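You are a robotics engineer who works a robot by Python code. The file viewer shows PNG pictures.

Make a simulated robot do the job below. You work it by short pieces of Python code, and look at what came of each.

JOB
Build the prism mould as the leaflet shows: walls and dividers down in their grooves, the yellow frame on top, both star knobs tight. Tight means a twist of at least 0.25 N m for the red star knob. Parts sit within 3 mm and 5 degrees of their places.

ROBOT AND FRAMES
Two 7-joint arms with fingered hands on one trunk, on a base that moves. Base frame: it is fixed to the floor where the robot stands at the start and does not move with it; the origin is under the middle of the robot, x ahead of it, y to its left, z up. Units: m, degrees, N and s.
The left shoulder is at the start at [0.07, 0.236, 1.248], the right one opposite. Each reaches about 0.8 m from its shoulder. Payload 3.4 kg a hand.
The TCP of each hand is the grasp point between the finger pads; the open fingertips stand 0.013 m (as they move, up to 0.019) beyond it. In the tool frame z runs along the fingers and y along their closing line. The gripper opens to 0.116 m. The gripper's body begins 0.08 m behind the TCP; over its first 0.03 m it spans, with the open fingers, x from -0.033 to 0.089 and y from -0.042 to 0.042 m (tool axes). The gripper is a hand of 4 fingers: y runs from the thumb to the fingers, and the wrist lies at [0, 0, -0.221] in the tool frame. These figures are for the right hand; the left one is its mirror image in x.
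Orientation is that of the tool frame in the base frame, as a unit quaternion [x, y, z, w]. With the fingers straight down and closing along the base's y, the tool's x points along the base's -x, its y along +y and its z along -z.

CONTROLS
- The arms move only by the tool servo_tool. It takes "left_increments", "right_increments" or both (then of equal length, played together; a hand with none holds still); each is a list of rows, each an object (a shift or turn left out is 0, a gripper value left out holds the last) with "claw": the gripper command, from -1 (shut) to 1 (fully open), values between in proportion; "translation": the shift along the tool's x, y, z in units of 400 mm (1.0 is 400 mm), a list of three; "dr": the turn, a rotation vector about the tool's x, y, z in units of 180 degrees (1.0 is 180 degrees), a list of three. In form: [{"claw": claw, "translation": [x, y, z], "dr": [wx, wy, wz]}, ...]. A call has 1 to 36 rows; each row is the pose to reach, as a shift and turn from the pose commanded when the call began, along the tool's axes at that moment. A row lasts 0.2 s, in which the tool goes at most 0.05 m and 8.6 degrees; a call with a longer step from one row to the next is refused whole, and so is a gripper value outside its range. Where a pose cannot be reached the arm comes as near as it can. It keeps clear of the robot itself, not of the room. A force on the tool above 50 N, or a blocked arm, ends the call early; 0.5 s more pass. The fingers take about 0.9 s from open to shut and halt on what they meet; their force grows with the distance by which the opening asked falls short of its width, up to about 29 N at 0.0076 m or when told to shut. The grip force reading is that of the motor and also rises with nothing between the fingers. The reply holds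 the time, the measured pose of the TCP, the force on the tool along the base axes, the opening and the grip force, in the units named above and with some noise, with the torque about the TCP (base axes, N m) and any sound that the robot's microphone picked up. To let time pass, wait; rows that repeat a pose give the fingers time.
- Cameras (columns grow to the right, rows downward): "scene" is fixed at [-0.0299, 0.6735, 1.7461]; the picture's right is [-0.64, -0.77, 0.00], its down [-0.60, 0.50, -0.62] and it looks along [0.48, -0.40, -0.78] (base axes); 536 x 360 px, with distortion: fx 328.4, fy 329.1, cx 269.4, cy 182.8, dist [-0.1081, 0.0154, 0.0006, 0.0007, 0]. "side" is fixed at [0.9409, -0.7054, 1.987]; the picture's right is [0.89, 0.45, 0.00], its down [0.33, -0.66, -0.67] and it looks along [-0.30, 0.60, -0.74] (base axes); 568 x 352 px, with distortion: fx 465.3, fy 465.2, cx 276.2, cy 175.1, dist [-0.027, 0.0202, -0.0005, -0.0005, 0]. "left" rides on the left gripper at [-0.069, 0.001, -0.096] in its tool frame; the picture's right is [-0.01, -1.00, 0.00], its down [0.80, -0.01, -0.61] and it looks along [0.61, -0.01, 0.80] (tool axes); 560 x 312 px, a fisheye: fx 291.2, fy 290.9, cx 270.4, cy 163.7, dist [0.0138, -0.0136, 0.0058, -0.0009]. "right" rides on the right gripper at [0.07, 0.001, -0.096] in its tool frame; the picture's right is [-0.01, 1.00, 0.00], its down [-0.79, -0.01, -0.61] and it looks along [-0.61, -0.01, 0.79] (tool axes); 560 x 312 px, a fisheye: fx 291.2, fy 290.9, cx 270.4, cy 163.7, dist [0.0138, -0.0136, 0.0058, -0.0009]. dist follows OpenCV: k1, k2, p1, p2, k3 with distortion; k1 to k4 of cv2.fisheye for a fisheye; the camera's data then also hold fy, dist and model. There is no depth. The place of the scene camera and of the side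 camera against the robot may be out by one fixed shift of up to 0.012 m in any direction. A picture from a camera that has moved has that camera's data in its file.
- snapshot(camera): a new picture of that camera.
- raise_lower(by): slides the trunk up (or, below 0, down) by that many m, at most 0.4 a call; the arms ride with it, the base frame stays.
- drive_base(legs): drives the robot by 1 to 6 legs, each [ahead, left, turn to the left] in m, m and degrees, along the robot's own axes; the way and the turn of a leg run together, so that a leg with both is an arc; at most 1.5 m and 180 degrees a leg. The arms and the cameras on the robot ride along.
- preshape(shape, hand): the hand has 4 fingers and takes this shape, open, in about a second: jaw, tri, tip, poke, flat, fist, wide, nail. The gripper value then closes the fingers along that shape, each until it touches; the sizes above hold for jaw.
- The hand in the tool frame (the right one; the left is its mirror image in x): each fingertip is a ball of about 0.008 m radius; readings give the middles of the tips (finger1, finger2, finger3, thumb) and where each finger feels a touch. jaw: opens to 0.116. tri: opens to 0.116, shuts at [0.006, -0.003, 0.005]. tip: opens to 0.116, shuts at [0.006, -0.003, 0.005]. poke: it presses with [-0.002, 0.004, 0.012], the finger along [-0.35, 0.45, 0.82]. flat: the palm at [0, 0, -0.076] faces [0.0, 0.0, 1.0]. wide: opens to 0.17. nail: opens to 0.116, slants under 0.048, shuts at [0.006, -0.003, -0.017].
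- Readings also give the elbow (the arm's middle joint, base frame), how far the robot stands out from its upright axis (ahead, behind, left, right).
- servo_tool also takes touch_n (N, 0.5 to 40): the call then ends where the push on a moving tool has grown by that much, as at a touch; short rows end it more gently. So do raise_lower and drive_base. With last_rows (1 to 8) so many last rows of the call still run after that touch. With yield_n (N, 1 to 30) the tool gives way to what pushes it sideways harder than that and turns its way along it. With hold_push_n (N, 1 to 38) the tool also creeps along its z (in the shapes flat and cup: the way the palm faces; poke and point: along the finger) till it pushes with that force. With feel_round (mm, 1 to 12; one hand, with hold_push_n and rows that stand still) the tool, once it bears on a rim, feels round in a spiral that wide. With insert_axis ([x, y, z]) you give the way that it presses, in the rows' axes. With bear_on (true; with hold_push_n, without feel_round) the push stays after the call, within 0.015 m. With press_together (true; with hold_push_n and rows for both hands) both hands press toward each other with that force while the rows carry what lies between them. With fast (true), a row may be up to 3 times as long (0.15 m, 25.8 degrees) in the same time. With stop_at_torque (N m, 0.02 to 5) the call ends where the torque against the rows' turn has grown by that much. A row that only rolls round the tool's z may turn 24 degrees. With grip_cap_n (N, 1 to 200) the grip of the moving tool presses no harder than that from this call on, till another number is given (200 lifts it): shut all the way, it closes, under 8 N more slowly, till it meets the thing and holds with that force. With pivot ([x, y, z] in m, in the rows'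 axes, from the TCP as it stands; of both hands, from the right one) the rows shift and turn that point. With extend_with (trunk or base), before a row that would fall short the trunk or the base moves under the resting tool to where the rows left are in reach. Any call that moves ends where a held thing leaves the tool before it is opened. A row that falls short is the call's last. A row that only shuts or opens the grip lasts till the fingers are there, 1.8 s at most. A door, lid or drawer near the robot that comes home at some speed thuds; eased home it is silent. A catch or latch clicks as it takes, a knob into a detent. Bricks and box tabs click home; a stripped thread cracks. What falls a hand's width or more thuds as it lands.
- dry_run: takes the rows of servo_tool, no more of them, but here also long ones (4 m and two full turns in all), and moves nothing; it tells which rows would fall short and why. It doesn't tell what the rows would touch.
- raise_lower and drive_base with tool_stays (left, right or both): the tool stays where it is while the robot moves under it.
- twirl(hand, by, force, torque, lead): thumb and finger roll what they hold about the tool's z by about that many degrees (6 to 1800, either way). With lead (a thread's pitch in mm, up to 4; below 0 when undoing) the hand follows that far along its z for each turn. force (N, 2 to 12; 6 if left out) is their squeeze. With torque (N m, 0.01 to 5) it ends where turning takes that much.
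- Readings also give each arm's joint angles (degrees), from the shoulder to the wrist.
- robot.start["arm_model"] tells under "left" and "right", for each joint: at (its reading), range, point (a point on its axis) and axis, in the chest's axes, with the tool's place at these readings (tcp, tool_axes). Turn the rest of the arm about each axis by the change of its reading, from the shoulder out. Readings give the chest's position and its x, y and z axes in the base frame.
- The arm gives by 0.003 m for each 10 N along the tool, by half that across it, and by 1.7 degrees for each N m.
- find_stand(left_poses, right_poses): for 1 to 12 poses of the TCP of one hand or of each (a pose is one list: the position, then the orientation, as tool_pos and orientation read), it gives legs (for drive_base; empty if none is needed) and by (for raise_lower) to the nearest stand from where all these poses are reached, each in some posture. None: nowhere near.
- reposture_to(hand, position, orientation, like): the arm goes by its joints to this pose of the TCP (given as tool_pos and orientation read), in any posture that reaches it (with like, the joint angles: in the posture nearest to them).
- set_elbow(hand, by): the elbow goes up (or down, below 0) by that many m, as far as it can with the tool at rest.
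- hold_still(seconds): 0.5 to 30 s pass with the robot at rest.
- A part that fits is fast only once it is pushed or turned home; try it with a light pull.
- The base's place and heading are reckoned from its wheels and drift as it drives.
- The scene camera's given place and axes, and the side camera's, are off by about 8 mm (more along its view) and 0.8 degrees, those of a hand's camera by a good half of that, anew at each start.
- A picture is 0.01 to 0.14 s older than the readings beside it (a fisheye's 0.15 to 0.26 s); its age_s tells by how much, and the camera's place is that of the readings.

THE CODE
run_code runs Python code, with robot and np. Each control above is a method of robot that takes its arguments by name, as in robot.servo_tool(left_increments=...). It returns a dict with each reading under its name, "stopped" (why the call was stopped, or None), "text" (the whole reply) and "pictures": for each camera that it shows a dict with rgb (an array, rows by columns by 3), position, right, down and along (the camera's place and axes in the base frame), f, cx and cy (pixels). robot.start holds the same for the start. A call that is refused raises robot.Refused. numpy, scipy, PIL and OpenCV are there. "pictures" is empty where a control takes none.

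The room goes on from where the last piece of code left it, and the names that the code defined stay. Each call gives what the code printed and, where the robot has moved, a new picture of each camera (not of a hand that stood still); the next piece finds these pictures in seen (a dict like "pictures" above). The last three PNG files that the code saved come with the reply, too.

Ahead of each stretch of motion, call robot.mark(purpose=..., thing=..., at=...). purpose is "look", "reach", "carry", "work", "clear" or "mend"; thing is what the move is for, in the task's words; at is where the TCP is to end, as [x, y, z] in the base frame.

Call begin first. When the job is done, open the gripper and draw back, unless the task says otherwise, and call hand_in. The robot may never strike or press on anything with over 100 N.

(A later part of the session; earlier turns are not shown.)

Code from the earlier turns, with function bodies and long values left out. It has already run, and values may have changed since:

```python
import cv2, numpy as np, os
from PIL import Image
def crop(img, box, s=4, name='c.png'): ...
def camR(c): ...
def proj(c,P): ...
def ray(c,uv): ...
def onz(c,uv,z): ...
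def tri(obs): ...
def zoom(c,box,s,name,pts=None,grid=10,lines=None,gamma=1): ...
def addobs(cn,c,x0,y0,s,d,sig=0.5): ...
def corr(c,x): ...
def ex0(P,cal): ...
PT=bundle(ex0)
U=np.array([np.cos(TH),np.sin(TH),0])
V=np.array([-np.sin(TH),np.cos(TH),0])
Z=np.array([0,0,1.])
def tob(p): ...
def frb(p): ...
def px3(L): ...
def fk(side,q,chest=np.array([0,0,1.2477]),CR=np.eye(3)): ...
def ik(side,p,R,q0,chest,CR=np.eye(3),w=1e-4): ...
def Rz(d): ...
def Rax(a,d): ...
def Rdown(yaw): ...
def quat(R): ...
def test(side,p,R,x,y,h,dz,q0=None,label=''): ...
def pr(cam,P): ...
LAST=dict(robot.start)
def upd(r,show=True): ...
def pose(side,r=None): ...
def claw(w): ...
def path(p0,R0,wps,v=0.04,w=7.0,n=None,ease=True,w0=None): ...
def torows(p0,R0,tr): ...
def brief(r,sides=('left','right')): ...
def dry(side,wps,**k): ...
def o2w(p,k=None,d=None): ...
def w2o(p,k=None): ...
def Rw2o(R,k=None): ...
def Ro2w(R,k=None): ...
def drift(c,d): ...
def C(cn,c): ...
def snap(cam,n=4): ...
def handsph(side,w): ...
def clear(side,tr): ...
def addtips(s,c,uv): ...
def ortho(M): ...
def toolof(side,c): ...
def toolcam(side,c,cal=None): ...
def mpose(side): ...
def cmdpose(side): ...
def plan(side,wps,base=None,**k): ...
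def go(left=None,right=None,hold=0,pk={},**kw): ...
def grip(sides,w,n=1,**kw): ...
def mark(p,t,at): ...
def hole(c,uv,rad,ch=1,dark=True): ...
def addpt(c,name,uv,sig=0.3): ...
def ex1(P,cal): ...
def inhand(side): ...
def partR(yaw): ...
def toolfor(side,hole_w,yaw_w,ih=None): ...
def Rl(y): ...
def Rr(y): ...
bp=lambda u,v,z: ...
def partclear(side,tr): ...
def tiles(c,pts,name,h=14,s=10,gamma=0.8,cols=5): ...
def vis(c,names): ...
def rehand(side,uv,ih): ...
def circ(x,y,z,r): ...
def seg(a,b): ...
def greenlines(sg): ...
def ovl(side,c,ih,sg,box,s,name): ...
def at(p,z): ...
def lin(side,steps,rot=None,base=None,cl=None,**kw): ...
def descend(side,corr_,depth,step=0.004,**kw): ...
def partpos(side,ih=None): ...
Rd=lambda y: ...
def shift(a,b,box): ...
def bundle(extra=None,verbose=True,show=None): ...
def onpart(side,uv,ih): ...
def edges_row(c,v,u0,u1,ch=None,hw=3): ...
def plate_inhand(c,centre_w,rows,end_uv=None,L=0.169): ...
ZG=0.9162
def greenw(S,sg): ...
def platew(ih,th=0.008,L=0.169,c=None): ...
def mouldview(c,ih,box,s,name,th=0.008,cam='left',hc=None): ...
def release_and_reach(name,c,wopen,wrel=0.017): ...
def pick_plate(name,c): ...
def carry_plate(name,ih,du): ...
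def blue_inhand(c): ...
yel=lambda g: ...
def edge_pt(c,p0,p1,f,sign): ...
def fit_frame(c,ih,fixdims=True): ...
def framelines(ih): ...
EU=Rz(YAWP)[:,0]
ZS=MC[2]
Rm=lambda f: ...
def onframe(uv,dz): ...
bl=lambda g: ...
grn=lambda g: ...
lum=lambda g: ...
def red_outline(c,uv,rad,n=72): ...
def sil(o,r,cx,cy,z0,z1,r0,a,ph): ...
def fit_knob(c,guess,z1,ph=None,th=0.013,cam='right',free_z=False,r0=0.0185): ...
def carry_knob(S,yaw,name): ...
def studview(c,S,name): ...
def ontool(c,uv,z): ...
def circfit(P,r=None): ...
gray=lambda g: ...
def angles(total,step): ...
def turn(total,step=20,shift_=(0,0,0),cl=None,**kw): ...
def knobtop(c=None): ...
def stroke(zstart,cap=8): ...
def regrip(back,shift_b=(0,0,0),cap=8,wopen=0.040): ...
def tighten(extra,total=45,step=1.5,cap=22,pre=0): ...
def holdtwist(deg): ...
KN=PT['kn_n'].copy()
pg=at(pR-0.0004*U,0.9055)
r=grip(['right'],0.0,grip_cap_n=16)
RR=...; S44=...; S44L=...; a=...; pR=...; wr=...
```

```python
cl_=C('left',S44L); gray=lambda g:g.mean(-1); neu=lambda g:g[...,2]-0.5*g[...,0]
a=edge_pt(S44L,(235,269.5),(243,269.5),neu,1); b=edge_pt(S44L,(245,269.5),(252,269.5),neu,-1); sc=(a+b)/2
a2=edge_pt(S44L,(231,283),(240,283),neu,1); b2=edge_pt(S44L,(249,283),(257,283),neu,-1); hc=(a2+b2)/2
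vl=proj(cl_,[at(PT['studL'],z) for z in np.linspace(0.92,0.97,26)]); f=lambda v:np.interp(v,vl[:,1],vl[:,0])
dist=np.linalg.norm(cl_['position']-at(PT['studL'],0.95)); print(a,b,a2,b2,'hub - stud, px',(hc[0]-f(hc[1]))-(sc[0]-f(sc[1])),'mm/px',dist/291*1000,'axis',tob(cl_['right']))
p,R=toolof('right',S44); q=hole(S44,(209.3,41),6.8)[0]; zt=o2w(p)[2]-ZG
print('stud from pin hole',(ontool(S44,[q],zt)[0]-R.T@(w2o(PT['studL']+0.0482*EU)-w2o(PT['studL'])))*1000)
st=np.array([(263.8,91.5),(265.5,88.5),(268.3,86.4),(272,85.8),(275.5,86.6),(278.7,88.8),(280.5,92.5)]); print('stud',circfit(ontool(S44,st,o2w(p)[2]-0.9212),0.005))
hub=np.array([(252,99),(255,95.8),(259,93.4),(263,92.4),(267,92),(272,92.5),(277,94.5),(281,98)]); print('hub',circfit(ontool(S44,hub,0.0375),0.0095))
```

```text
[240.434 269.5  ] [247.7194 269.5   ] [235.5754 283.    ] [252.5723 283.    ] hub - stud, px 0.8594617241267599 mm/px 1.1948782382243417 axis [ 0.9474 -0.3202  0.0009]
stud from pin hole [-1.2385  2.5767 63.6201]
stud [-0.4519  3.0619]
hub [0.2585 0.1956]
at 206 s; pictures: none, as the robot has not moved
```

```python
pR,RR=cmdpose('right'); cv_=RR@np.array([-0.0008,0.0021,0]); print(tob(cv_))
mark('carry','second red star knob onto the left stud',pR+cv_-Z*0.013)
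r=lin('right',[cv_*0.7-Z*0.0015,cv_-Z*0.003]+[cv_-Z*(0.003+0.0025*i) for i in range(1,10)],base=(pR,RR),touch_n=3.5)
S45=snap('right',6); studview(S45,PT['studL'],'a.png')
S45L=snap('left',6); zoom(S45L,(200,230,300,312),10,'c.png',gamma=0.7);
```

```text
[-0.0021 -0.0008  0.    ]
t 207.1 stopped: stopped in row 5 (right hand): the force on the tool changed by as much as was asked; the commanded pose now lies on the row's line, as far along as the tool got
right p [0.3948 0.3299 0.975 ] b [0.4731 0.2021 0.975 ] F [0.2, 0.7, 0.3] T [-0.02, 0.01, -0.05] w 0.0197 gf 12.0 q [74.8, -2.2, -88.3, 103.3, 75.6, -95.6, -129.5] elb [ 0.461 -0.106  1.177]
  | right_touch: [[0.0149, 0.0136, 0.0043], [-0.015, 0.0114, 0.0028], [-0.0151, -0.0112, 0.0038], [0.0153, -0.0107, 0.0039]]
  | right joints allow a turn about the tool's z of: [310.0, -40.0]
  | stopped in row 5 (right hand): the force on the tool changed by as much as was asked; the commanded pose now lies on the row's line, as far along as the tool got
hub foot [0.474  0.2056 0.9375] stud [0.4772 0.2056 0.9345]
at 207 s; pictures: scene, right, side, a.png, b.png, c.png
```

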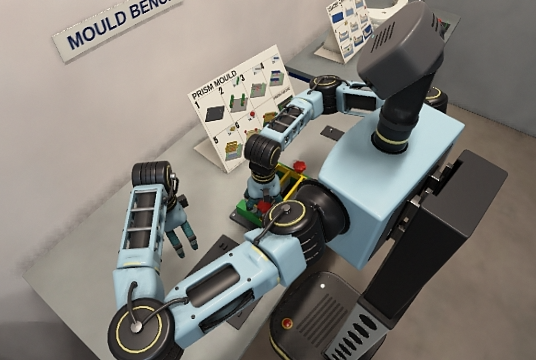

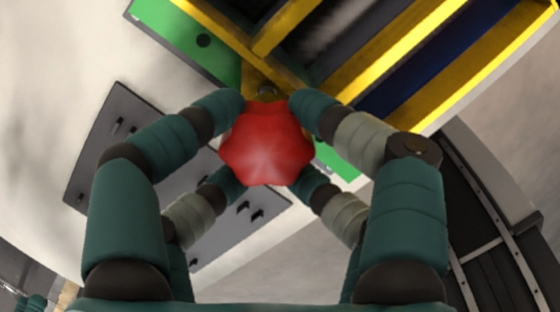

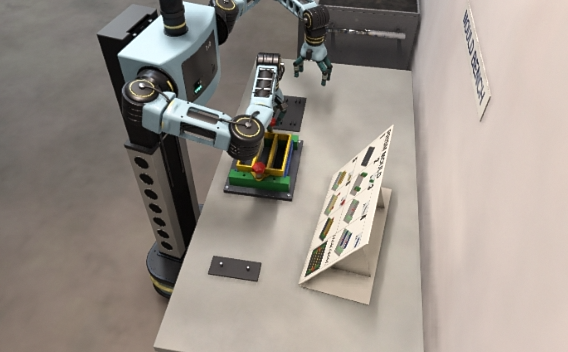

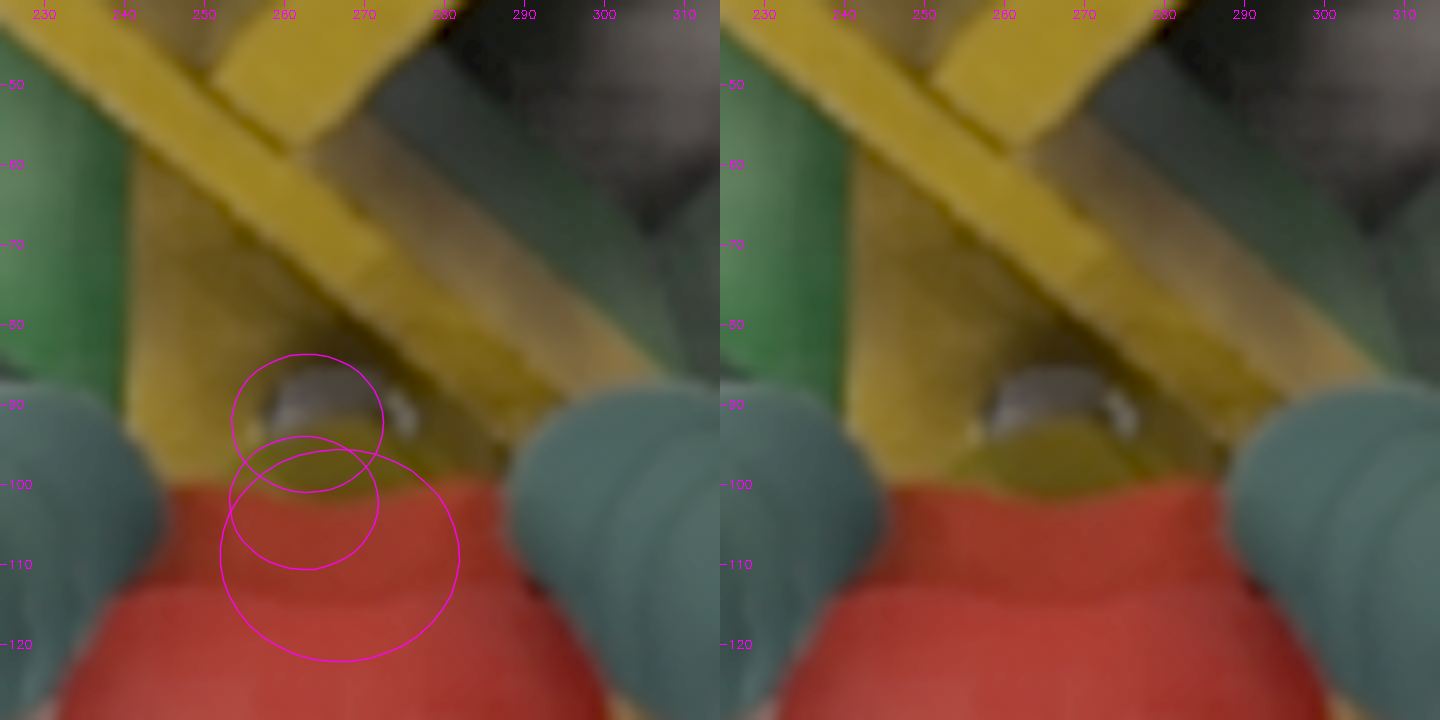

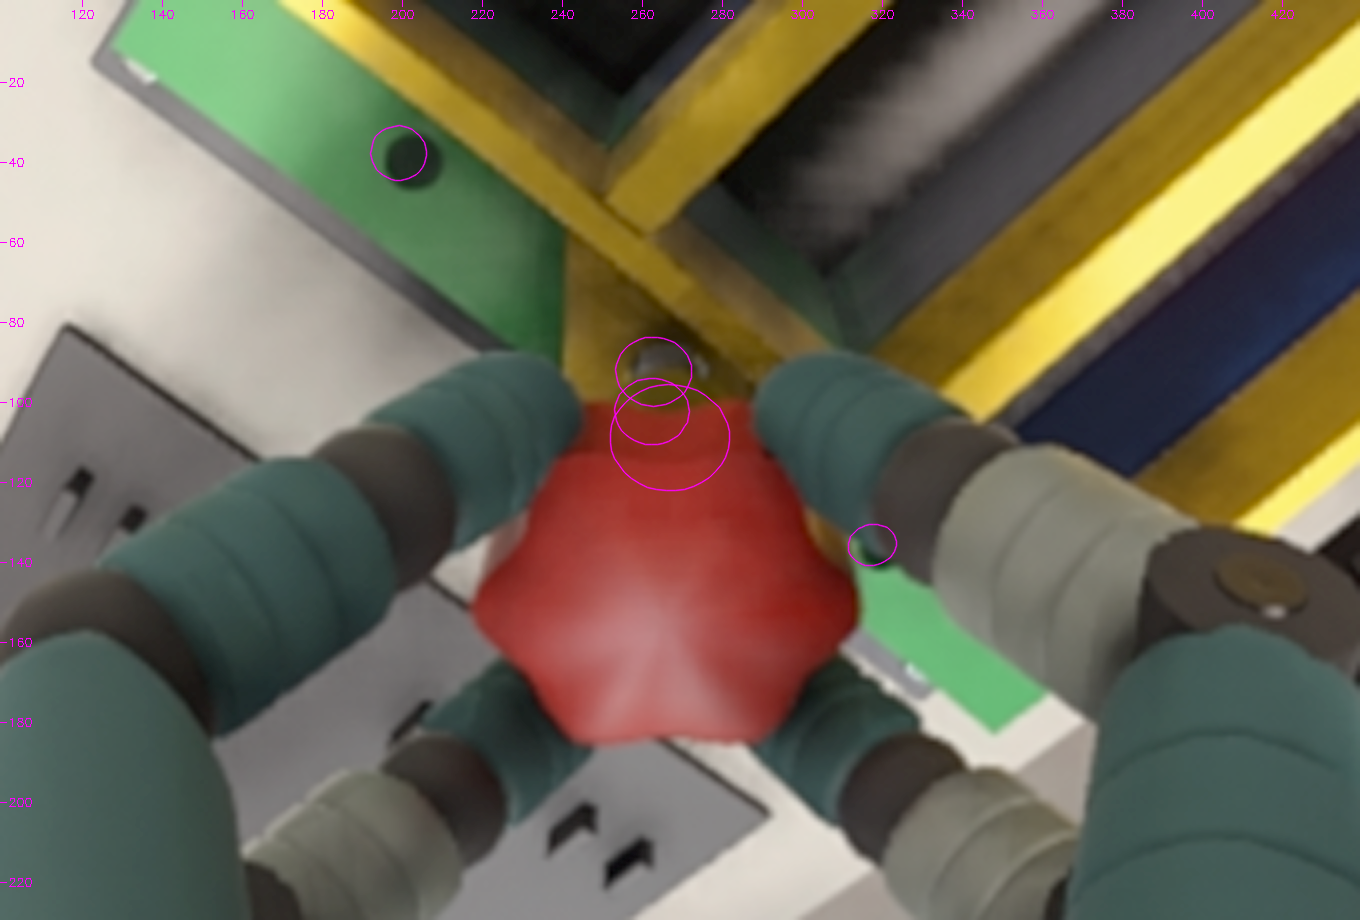

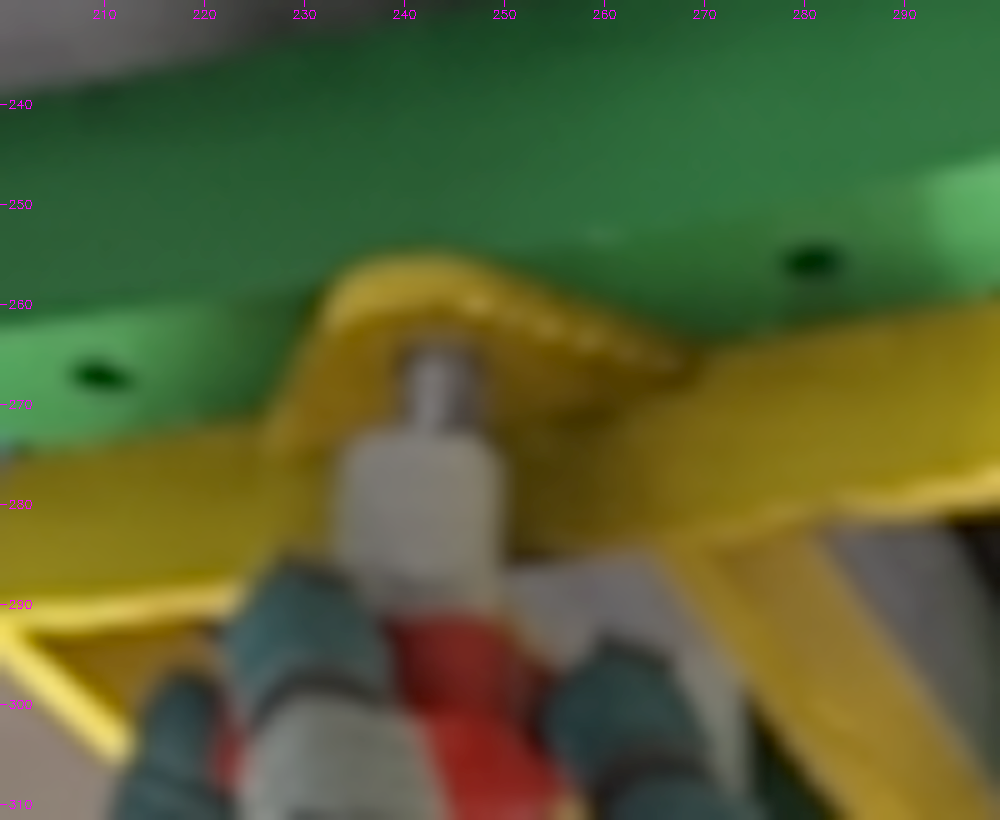

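```python
pR,RR=cmdpose('right'); print(tob(pR),tob(w2o(o2w(mpose('right')[0])))); cv_=frb([0.0019,-0.0011,0])
mark('mend','second red star knob onto the left stud',pR+cv_-Z*0.008)
r=lin('right',[cv_+Z*0.0005,cv_]+[cv_-Z*(0.002*i) for i in range(1,8)],base=(pR,RR),touch_n=3.5)
S46=snap('right',6); studview(S46,PT['studL'],'a.png')
S46L=snap('left',6); zoom(S46L,(200,230,300,312),10,'c.png',gamma=0.7);
```

```text
[0.4736 0.202  0.9745] [0.4746 0.2029 0.974 ]
t 209.1 stopped: stopped in row 8 (right hand): the force on the tool changed by as much as was asked; the commanded pose now lies on the row's line, as far along as the tool got
right p [0.3974 0.3295 0.968 ] b [0.4755 0.201  0.968 ] F [-1.6, -0.6, -1.1] T [-0.02, 0.01, 0.01] w 0.0196 gf 15.3 q [74.2, -2.0, -89.2, 102.7, 74.8, -94.7, -130.1] elb [ 0.458 -0.104  1.172]
  | right_touch: [[0.0148, 0.0129, 0.0043], [-0.0147, 0.012, 0.0043], [-0.0145, -0.0107, 0.0044], [0.0148, -0.0122, 0.0039]]
  | right joints allow a turn about the tool's z of: [310.0, -40.0]
  | stopped in row 8 (right hand): the force on the tool changed by as much as was asked; the commanded pose now lies on the row's line, as far along as the tool got
hub foot [0.4757 0.205  0.9297] stud [0.4772 0.2056 0.9345]
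at 209 s; pictures: scene, right, side, a.png, b.png, c.png
```

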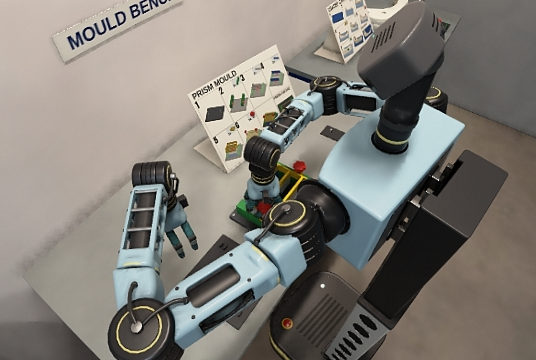

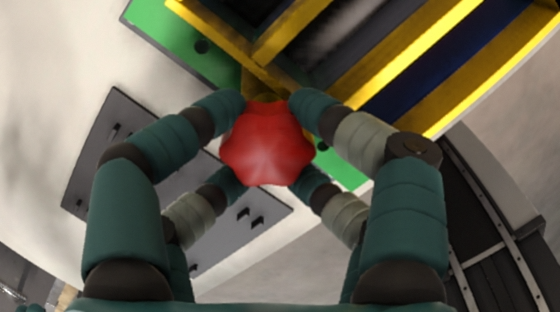

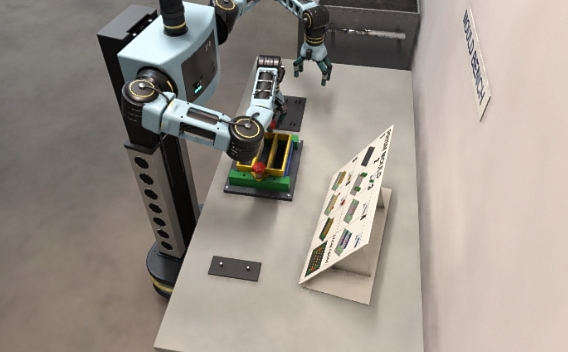

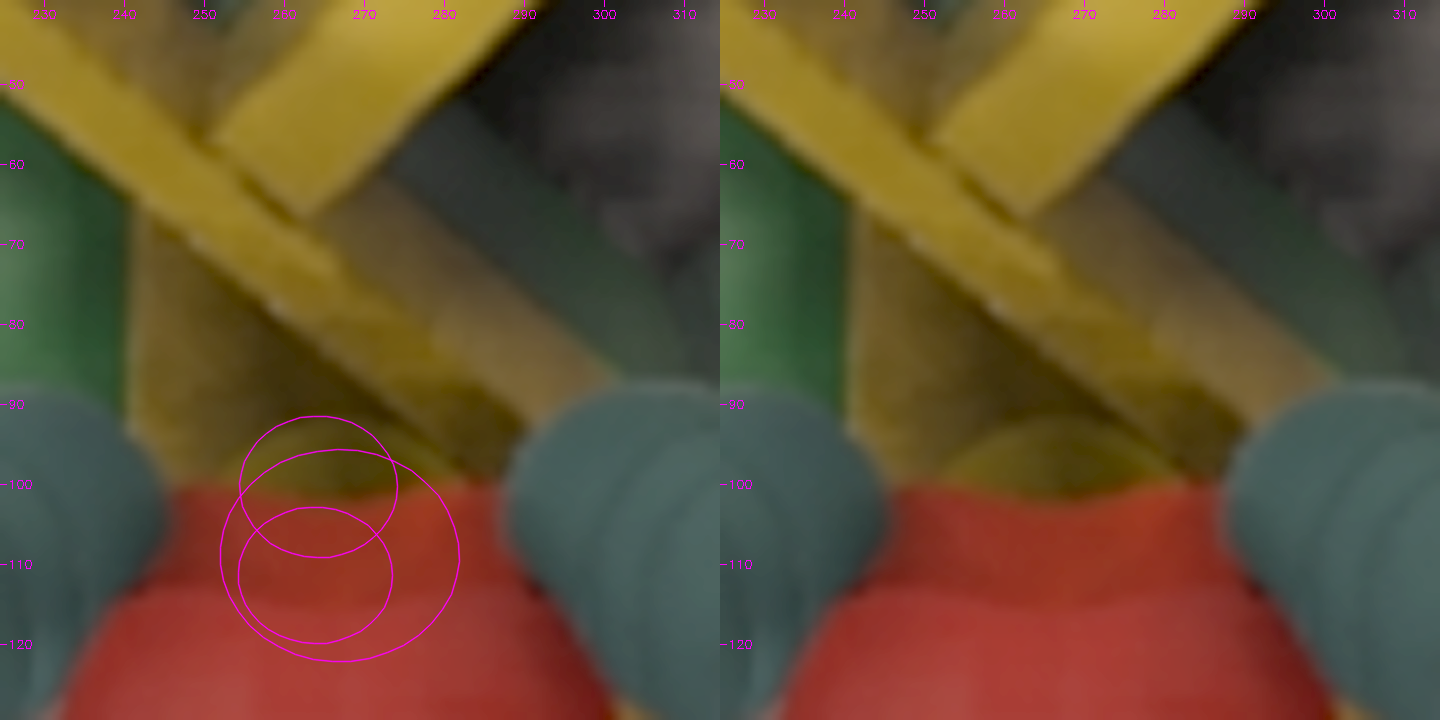

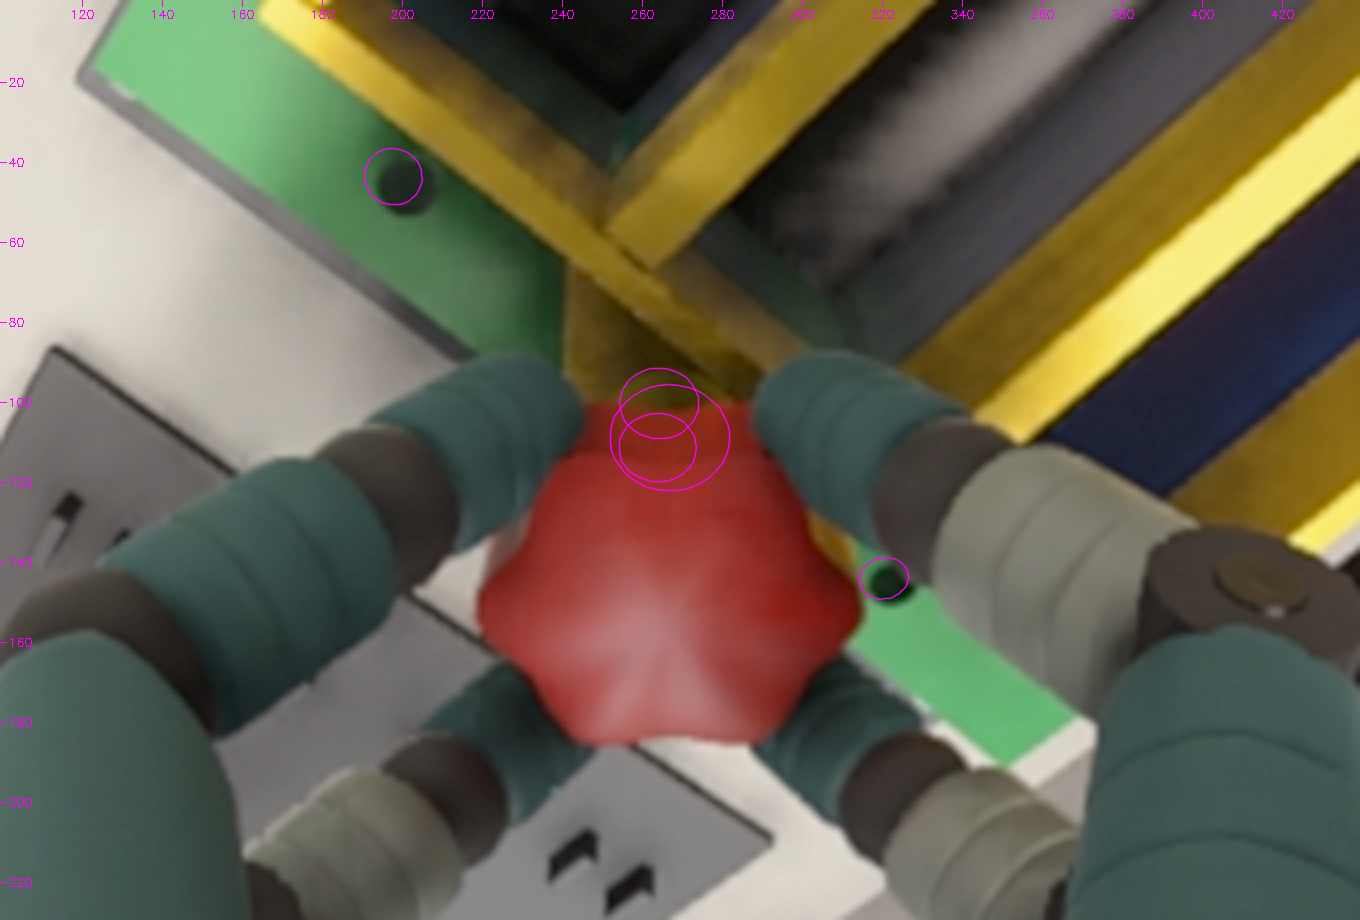

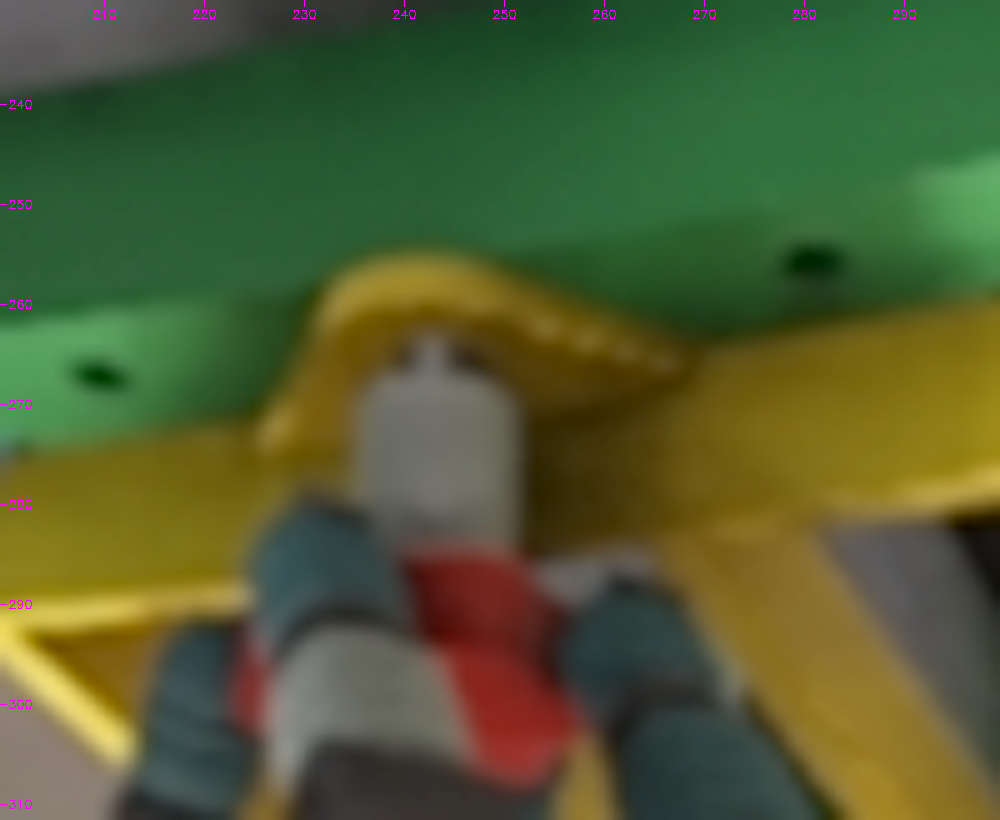

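```python
pR,RR=cmdpose('right'); print(pR)
mark('work','second red star knob on the left stud',pR-Z*0.002)
r=turn(285,17,shift_=RR.T@np.array([-0.0003,-0.0001,0]),hold_push_n=4,stop_at_torque=0.25)
pR,RR=cmdpose('right'); print(pR)
if r['stopped'] is None:
    r=lin('right',[Z*0.0015,Z*0.003,Z*0.003,Z*0.003],base=(pR,RR))
```

```text
[0.3977 0.3293 0.9678]
t 213.3 stopped: None
right p [0.3972 0.3291 0.9659] b [0.4752 0.2007 0.9659] F [-3.2, -3.5, 3.9] T [0.02, 0.0, 0.08] w 0.0197 gf 15.5 q [46.8, -6.7, -71.3, 102.4, 48.3, -116.6, 142.2] elb [ 0.401 -0.072  1.067]
  | right_touch: [[0.0149, 0.0137, 0.0044], [-0.0153, 0.012, 0.0023], [-0.0153, -0.0109, 0.0033], [0.0157, -0.0116, 0.0037]]
  | right joints allow a turn about the tool's z of: [20.0, -320.0]
[0.3975 0.33   0.964 ]
t 214.7 stopped: None
right p [0.3972 0.3291 0.9662] b [0.4752 0.2007 0.9662] F [-3.7, -2.8, -3.8] T [0.0, -0.03, 0.0] w 0.0195 gf 15.8 q [51.3, -5.4, -74.0, 102.5, 53.4, -113.6, 145.2] elb [ 0.414 -0.08   1.08 ]
  | right_touch: [[0.0153, 0.0131, 0.0037], [-0.0154, 0.0119, 0.0042], [-0.0147, -0.011, 0.0042], [0.0146, -0.0114, 0.0041]]
  | right joints allow a turn about the tool's z of: [20.0, -320.0]
at 215 s; pictures: scene, right, side
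```

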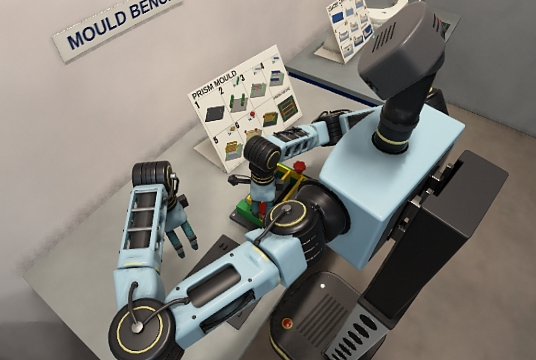

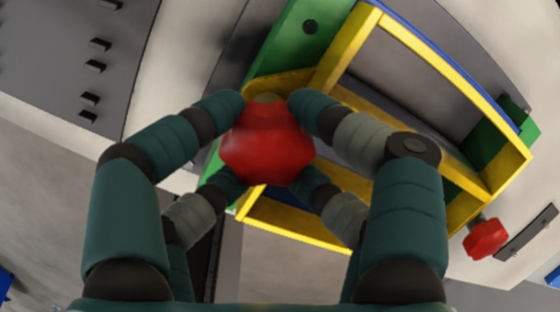

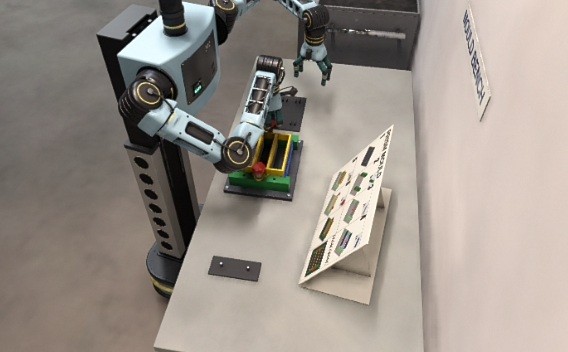

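```python
def stroke(zstart,cap=8,dxy=(0,0),total=275,step=20,back=275):
    pR,RR=cmdpose('right')
    r=regrip(back,(dxy[0],dxy[1],zstart-pR[2]),cap=cap); z0=cmdpose('right')[0]; f0=r['right_force'][2]
    if r['stopped'] is not None or not 0.012<r['right_grip_width']<0.03: return r,False
    r=turn(total,step,hold_push_n=1.5,stop_at_torque=0.2); z1=cmdpose('right')[0]
    print('   z',z0[2].round(4),z1[2].round(4),'advance',round((z0[2]-z1[2])*1000-0.3*(r['right_force'][2]-f0),2))
    return r,(r['stopped'] is None and abs(r['right_torque'][2])<0.13)
mark('work','second red star knob on the left stud',at(pR,0.96))
for i,zs in enumerate((0.9655,0.9643,0.9631,0.962)):
    r,ok=stroke(zs,dxy=(-0.0006,-0.0005) if i==0 else (0,0),back=280 if i==0 else 275)
    if not ok: break
S47L=snap('left',6); zoom(S47L,(200,230,300,312),10,'c.png',gamma=0.7);
```

```text
t 221.1 stopped: None
right p [0.3973 0.3293 0.9661] b [0.4753 0.2008 0.9661] F [-1.1, 0.6, 0.0] T [0.02, 0.02, -0.03] w 0.0224 gf 7.4 q [82.9, -2.3, -95.5, 103.0, 81.5, -86.5, -123.1] elb [ 0.467 -0.106  1.21 ]
  | right_touch: [[0.0149, 0.0134, 0.004], [-0.013, 0.0147, 0.0039], [-0.0149, -0.0132, 0.0041], [0.0143, -0.0144, 0.0041]]
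  | right joints allow a turn about the tool's z of: [300.0, -40.0]
t 224.7 stopped: None
right p [0.3968 0.328  0.9638] b [0.4745 0.1997 0.9638] F [-1.4, -1.0, 1.5] T [0.01, 0.02, 0.04] w 0.023 gf 8.0 q [54.1, -4.1, -76.5, 102.8, 56.2, -110.5, 142.3] elb [ 0.423 -0.088  1.093]
  | right_touch: [[0.0149, 0.0127, 0.0039], [-0.0147, 0.012, 0.0027], [-0.0154, -0.0121, 0.004], [0.0152, -0.0127, 0.0033]]
  | right joints allow a turn about the tool's z of: [30.0, -320.0]
   z 0.9661 0.963 advance 2.67
t 229.9 stopped: None
right p [0.3981 0.3286 0.9641] b [0.4759 0.1999 0.9641] F [-0.1, 0.0, 0.8] T [0.0, -0.01, -0.01] w 0.0206 gf 8.3 q [82.3, -2.0, -95.3, 102.8, 81.4, -86.8, -123.4] elb [ 0.465 -0.104  1.206]
  | right_touch: [[0.0133, 0.0127, 0.0038], [-0.0138, 0.0146, 0.0035], [-0.0147, -0.0139, 0.0044], [0.0139, -0.0128, 0.0041]]
  | right joints allow a turn about the tool's z of: [300.0, -40.0]
t 233.4 stopped: None
right p [0.3993 0.3287 0.9627] b [0.4771 0.1997 0.9627] F [1.6, 1.1, 1.3] T [0.05, 0.03, 0.01] w 0.0204 gf 8.0 q [53.2, -4.3, -76.0, 102.7, 55.2, -111.3, 141.4] elb [ 0.418 -0.086  1.088]
  | right_touch: [[0.0154, 0.0122, 0.004], [-0.0141, 0.0129, 0.0044], [-0.015, -0.0128, 0.0044], [0.0139, -0.0133, 0.0038]]
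  | right joints allow a turn about the tool's z of: [30.0, -320.0]
   z 0.9642 0.9612 advance 2.86
t 238.8 stopped: None
right p [0.3974 0.3298 0.9636] b [0.4756 0.2013 0.9636] F [0.1, -0.5, 0.3] T [0.02, 0.01, -0.02] w 0.0233 gf 7.9 q [82.2, -2.0, -95.4, 102.7, 81.3, -86.7, -123.7] elb [ 0.465 -0.105  1.205]
  | right_touch: [[0.0139, 0.0125, 0.0035], [-0.014, 0.0148, 0.0035], [-0.0154, -0.0137, 0.004], [0.0134, -0.0141, 0.0035]]
  | right joints allow a turn about the tool's z of: [300.0, -40.0]
t 242.4 stopped: None
right p [0.3976 0.3283 0.9611] b [0.4753 0.1998 0.9611] F [-0.2, 1.8, 0.6] T [0.02, -0.07, 0.05] w 0.0232 gf 8.2 q [52.7, -4.2, -75.8, 102.8, 54.8, -111.2, 141.3] elb [ 0.421 -0.087  1.088]
  | right_touch: [[0.015, 0.0124, 0.0039], [-0.013, 0.0132, 0.0039], [-0.0149, -0.0123, 0.0045], [0.0139, -0.0136, 0.0029]]
  | right joints allow a turn about the tool's z of: [30.0, -320.0]
   z 0.9629 0.9608 advance 2.01
t 247.6 stopped: None
right p [0.3969 0.3285 0.9616] b [0.4747 0.2002 0.9616] F [-0.3, 0.2, -0.4] T [0.01, 0.02, -0.02] w 0.0206 gf 7.5 q [82.7, -2.2, -95.7, 102.7, 81.6, -86.3, -123.4] elb [ 0.466 -0.105  1.208]
  | right_touch: [[0.0147, 0.0135, 0.0053], [-0.014, 0.0148, 0.0047], [-0.0156, -0.0141, 0.0046], [0.0137, -0.0144, 0.0041]]
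  | right joints allow a turn about the tool's z of: [310.0, -50.0]
t 251.1 stopped: None
right p [0.3972 0.3292 0.96  ] b [0.4752 0.2008 0.96  ] F [0.5, 1.7, 1.1] T [0.03, 0.02, -0.01] w 0.0198 gf 8.9 q [53.6, -4.0, -76.4, 102.9, 55.6, -110.6, 141.8] elb [ 0.419 -0.087  1.093]
  | right_touch: [[0.0149, 0.0134, 0.0044], [-0.0143, 0.0129, 0.0046], [-0.0151, -0.013, 0.0051], [0.0156, -0.0127, 0.0046]]
  | right joints allow a turn about the tool's z of: [30.0, -320.0]
   z 0.9617 0.9589 advance 2.37
at 251 s; pictures: scene, right, side, c.png
```

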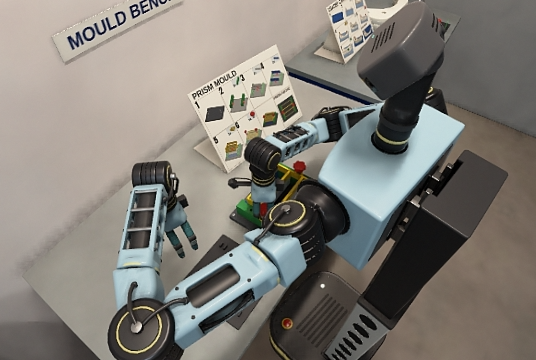

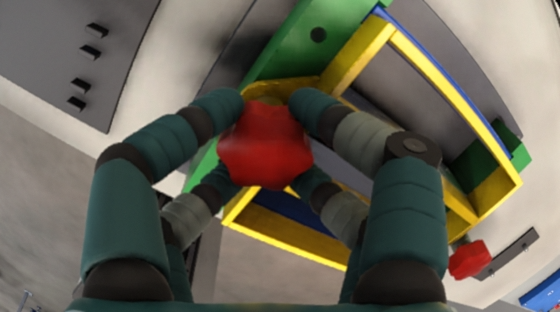

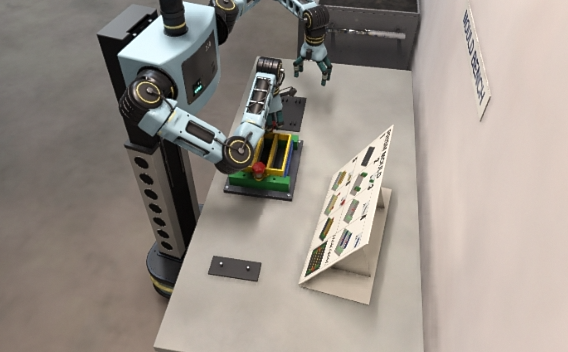

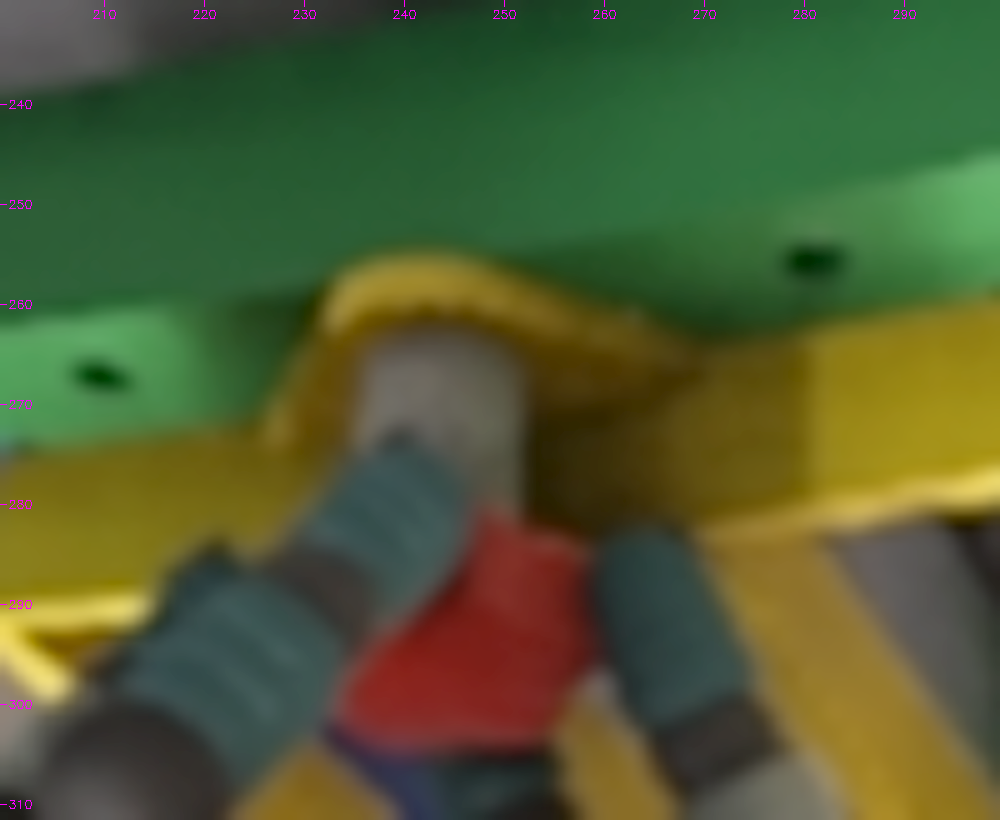

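```python
print({k:v for k,v in LAST.items() if k not in ('text','pictures')})
print(cmdpose('right'))
```

```text
{'stopped': None, 'time_s': 251.1, 'left_tool_pos': [0.4449, 0.5698, 1.0184], 'left_orientation': [-0.692, 0.722, -0.001, -0.003], 'left_force': [0.1, -0.3, -0.1], 'left_torque': [-0.01, 0.02, 0.03], 'left_grip_width': 0.0892, 'left_gripper_force': 0.0, 'left_shape': 'jaw', 'left_fingertips': [[-0.0188, 0.0519, 0.0043], [0.0191, 0.0512, 0.0041], [0.0192, -0.0517, 0.0051], [-0.0185, -0.0515, 0.0051]], 'left_joint angles': [68.1, 89.2, -68.6, 128.8, -90.5, 89.7, 31.8], 'left_elbow': [0.1759, 0.7181, 1.2416], 'right_tool_pos': [0.3972, 0.3292, 0.96], 'right_orientation': [0.909, 0.416, 0.0, -0.001], 'right_force': [0.5, 1.7, 1.1], 'right_torque': [0.03, 0.02, -0.01], 'right_grip_width': 0.0198, 'right_gripper_force': 8.9, 'right_shape': 'jaw', 'right_fingertips': [[0.0186, 0.0168, 0.0039], [-0.0192, 0.0169, 0.0049], [-0.019, -0.0171, 0.0046], [0.0187, -0.0159, 0.0038]], 'right_joint angles': [53.6, -4.0, -76.4, 102.9, 55.6, -110.6, 141.8], 'right_elbow': [0.4265, 0.0371, 1.093], 'trunk travel left (down, up)': [-0.752, 0.188], 'robot x, y, heading': [0.1209, 0.203, 5.3], 'stands out': [0.429, 0.263, 0.577, 0.29], 'chest position': [0.1229, 0.203, 1.2461], 'chest axes': [[0.9958, 0.091, -0.002], [-0.091, 0.9958, -0.002], [0.0018, 0.0022, 1.0]], 'arm_model': {'left': {'at': [64.66, 83.67, -37.0, 120.49, -77.58, 115.13, -51.67], 'range': [[-66.0, 170.0], [-23.0, 147.0], [-147.0, 147.0], [2.0, 144.0], [-164.0, 164.0], [-115.0, 115.0], [-172.0, 172.0]], 'point': [[0.0673, 0.1673, 0.0005], [0.0673, 0.2342, 0.0006], [0.0755, 0.3157, -0.0031], [0.1199, 0.5041, 0.0016], [0.204, 0.4731, 0.0486], [0.3503, 0.3571, 0.1365], [0.3505, 0.3572, 0.0815]], 'axis': [[0.0, -1.0, -0.0015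], [0.426, -0.0014, 0.9047], [-0.0998, -0.994, 0.0455], [0.4618, -0.0867, -0.8828], [-0.7089, 0.5622, -0.426], [0.62, 0.7846, 0.0036], [-0.0034, -0.0019, 1.0]], 'slides': [False, False, False, False, False, False, False], 'tcp': [0.3511, 0.3575, -0.0849], 'tool_axes': [[-1.0, -0.0002, -0.0034], [-0.0002, 1.0, 0.0019], [0.0034, 0.0019, -1.0]]}, 'right': {'at': [93.14, 7.77, -68.42, 113.48, 102.05, -108.75, 18.29], 'range': [[-66.0, 170.0], [-23.0, 147.0], [-147.0, 147.0], [2.0, 144.0], [-164.0, 164.0], [-115.0, 115.0], [-172.0, 172.0]], 'point': [[0.0673, -0.1711, 0.0], [0.0673, -0.238, -0.0001], [0.1485, -0.2491, 0.0045], [0.3409, -0.2486, 0.026], [0.3391, -0.1544, 0.0631], [0.2776, 0.031, 0.1296], [0.2778, 0.0311, 0.0746]], 'axis': [[0.0, -1.0, -0.0015], [0.0569, 0.0015, -0.9984], [0.9892, -0.1353, 0.0561], [-0.1025, -0.3658, 0.925], [-0.2981, 0.8985, 0.3223], [0.9495, 0.3137, 0.0037], [0.0032, 0.0021, -1.0]], 'slides': [False, False, False, False, False, False, False], 'tcp': [0.2783, 0.0315, -0.0918], 'tool_axes': [[-1.0, 0.0002, -0.0032], [0.0002, 1.0, 0.0021], [0.0032, 0.0021, -1.0]]}}, "left joints allow a turn about the tool's z of": [200.0, -140.0], "right joints allow a turn about the tool's z of": [30.0, -320.0], 'left_mean force': [0.09, 0.29, -0.06], 'left_touch': [[-0.0192, 0.0284, 0.0039], [0.019, 0.0278, 0.0043], [0.0189, -0.0277, 0.0036], [-0.0192, -0.0283, 0.0042]], 'right_mean force': [-3.98, -2.86, -3.34], 'right_touch': [[0.0149, 0.0134, 0.0044], [-0.0143, 0.0129, 0.0046], [-0.0151, -0.013, 0.0051], [0.0156, -0.0127, 0.0046]], 'stopped in row 19 (left hand)': "the force on the tool changed by as much as was asked; the commanded pose now lies on the row's line, as far along as the tool got", 'stopped in row 18 (right hand)': "the force on the tool changed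 by as much as was asked; the commanded pose now lies on the row's line, as far along as the tool got", 'stopped in row 14 (left hand)': "the force on the tool changed by as much as was asked; the commanded pose now lies on the row's line, as far along as the tool got", 'stopped in row 12 (left hand)': "the force on the tool changed by as much as was asked; the commanded pose now lies on the row's line, as far along as the tool got", 'stopped in row 9 (right hand)': "the force on the tool changed by as much as was asked; the commanded pose now lies on the row's line, as far along as the tool got", 'stopped in row 8 (right hand)': "the force on the tool changed by as much as was asked; the commanded pose now lies on the row's line, as far along as the tool got", 'stopped in row 6 (right hand)': 'the torque grew by the amount asked; the commanded pose is now the measured one', 'stopped in row 4 (right hand)': 'the torque grew by the amount asked; the commanded pose is now the measured one', 'stopped in row 5 (right hand)': "the force on the tool changed by as much as was asked; the commanded pose now lies on the row's line, as far along as the tool got"}
(array([0.3983, 0.3289, 0.9589]), array([[ 0.6515,  0.7587, -0.0005],
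       [ 0.7587, -0.6515, -0.0002],
       [-0.0005, -0.0002, -1.    ]]))
at 251 s; pictures: scene, side
```

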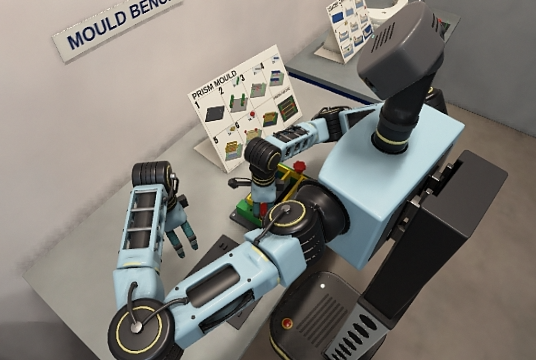

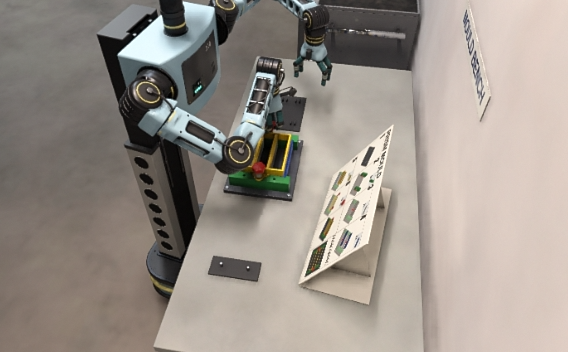

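```python
p,R=cmdpose('right')
mark('work','second red star knob on the left stud',[p[0],p[1],0.960])
r,ok=stroke(0.961,step=10,total=275)
print(ok, r['stopped'], r['right_torque'], r['right_joint angles'], r.get('sound'))
print(r['text'][-900:])
```

```text
t 256.5 stopped: None
right p [0.397  0.3286 0.9611] b [0.4749 0.2002 0.9611] F [-0.9, 0.0, -0.2] T [-0.01, -0.01, 0.03] w 0.0214 gf 6.5 q [82.5, -2.1, -95.7, 102.8, 81.4, -86.3, -123.6] elb [ 0.464 -0.105  1.208]
  | right_touch: [[0.0142, 0.0146, 0.0043], [-0.015, 0.0143, 0.0051], [-0.013, -0.014, 0.0047], [0.0132, -0.0146, 0.0033]]
  | right joints allow a turn about the tool's z of: [310.0, -40.0]
t 260.3 stopped: stopped in row 16 (right hand): the torque grew by the amount asked; the commanded pose is now the measured one
right p [0.3976 0.3296 0.9615] b [0.4757 0.201  0.9615] F [-1.9, 0.3, 1.1] T [0.0, 0.0, -0.01] w 0.0195 gf 7.6 q [71.4, -1.8, -88.3, 102.4, 72.5, -96.0, 14.2] elb [ 0.457 -0.104  1.159]
  | right_touch: [[0.015, 0.0135, 0.0041], [-0.0147, 0.0132, 0.0048], [-0.0157, -0.0127, 0.0044], [0.0139, -0.013, 0.0032]]
  | right joints allow a turn about the tool's z of: [170.0, -180.0]
  | stopped in row 16 (right hand): the torque grew by the amount asked; the commanded pose is now the measured one
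   z 0.9615 0.9604 advance 0.64
False stopped in row 16 (right hand): the torque grew by the amount asked; the commanded pose is now the measured one [0.0, 0.0, -0.01] [71.4, -1.8, -88.3, 102.4, 72.5, -96.0, 14.2] None
[-1.9, 0.3, 1.1]
right_torque: [0.0, 0.0, -0.01]
right_grip_width: 0.0195
right_gripper_force: 7.6
right_shape: jaw
right_fingertips: [[0.0188, 0.0167, 0.0038], [-0.0199, 0.0171, 0.0055], [-0.02, -0.0172, 0.0041], [0.0182, -0.0159, 0.0048]]
right_touch: [[0.015, 0.0135, 0.0041], [-0.0147, 0.0132, 0.0048], [-0.0157, -0.0127, 0.0044], [0.0139, -0.013, 0.0032]]
right_joint angles: [71.4, -1.8, -88.3, 102.4, 72.5, -96.0, 14.2]
right_elbow: [0.4675, 0.0326, 1.1587]
right joints allow a turn about the tool's z of: [170.0, -180.0]
trunk travel left (down, up): [-0.752, 0.188]
robot x, y, heading: [0.1209, 0.2031, 5.3]
stands out: [0.429, 0.263, 0.576, 0.288]
chest position: [0.1227, 0.2028, 1.2461]
chest axes: [[0.9958, 0.091, -0.0018], [-0.091, 0.9958, -0.0018], [0.0016, 0.002, 1.0]]
stopped in row 16 (right hand): the torque grew by the amount asked; the commanded pose is now the measured one
at 260 s; pictures: scene, right, side
```

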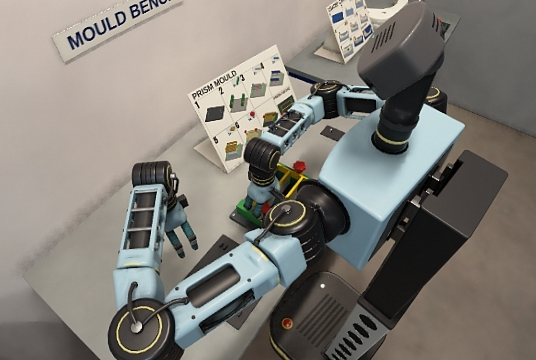

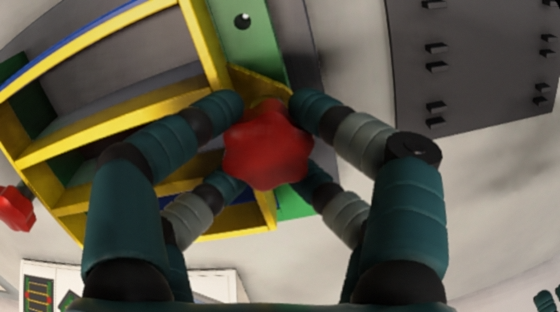

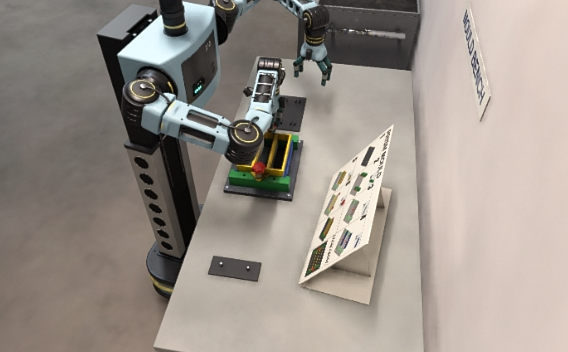

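```python
p,R=cmdpose('right')
mark('work','tighten the second red star knob',[p[0],p[1],p[2]])
r=tighten(0.38,total=30,cap=22,pre=2)
print(r['stopped'], r['right_torque'])
print([l for l in r['text'].split('\n') if 'sound' in l or 'heard' in l])
```

```text
t 262.8 stopped: stopped in row 7 (right hand): the torque grew by the amount asked; the commanded pose is now the measured one
right p [0.3976 0.3298 0.961 ] b [0.4758 0.2012 0.961 ] F [-0.2, 3.1, -0.1] T [0.01, -0.05, 0.25] w 0.0197 gf 21.3 q [70.8, -1.7, -88.1, 102.8, 71.7, -96.4, 19.4] elb [ 0.454 -0.104  1.157]
  | right_touch: [[0.0161, 0.0117, 0.0035], [-0.0141, 0.0134, 0.004], [-0.016, -0.0114, 0.0045], [0.0152, -0.0122, 0.0032]]
  | right joints allow a turn about the tool's z of: [160.0, -190.0]
  | stopped in row 7 (right hand): the torque grew by the amount asked; the commanded pose is now the measured one
turned [-0.1233 -0.343   5.1588]
stopped in row 7 (right hand): the torque grew by the amount asked; the commanded pose is now the measured one [0.01, -0.05, 0.25]
[]
at 263 s; pictures: scene, right, side
```

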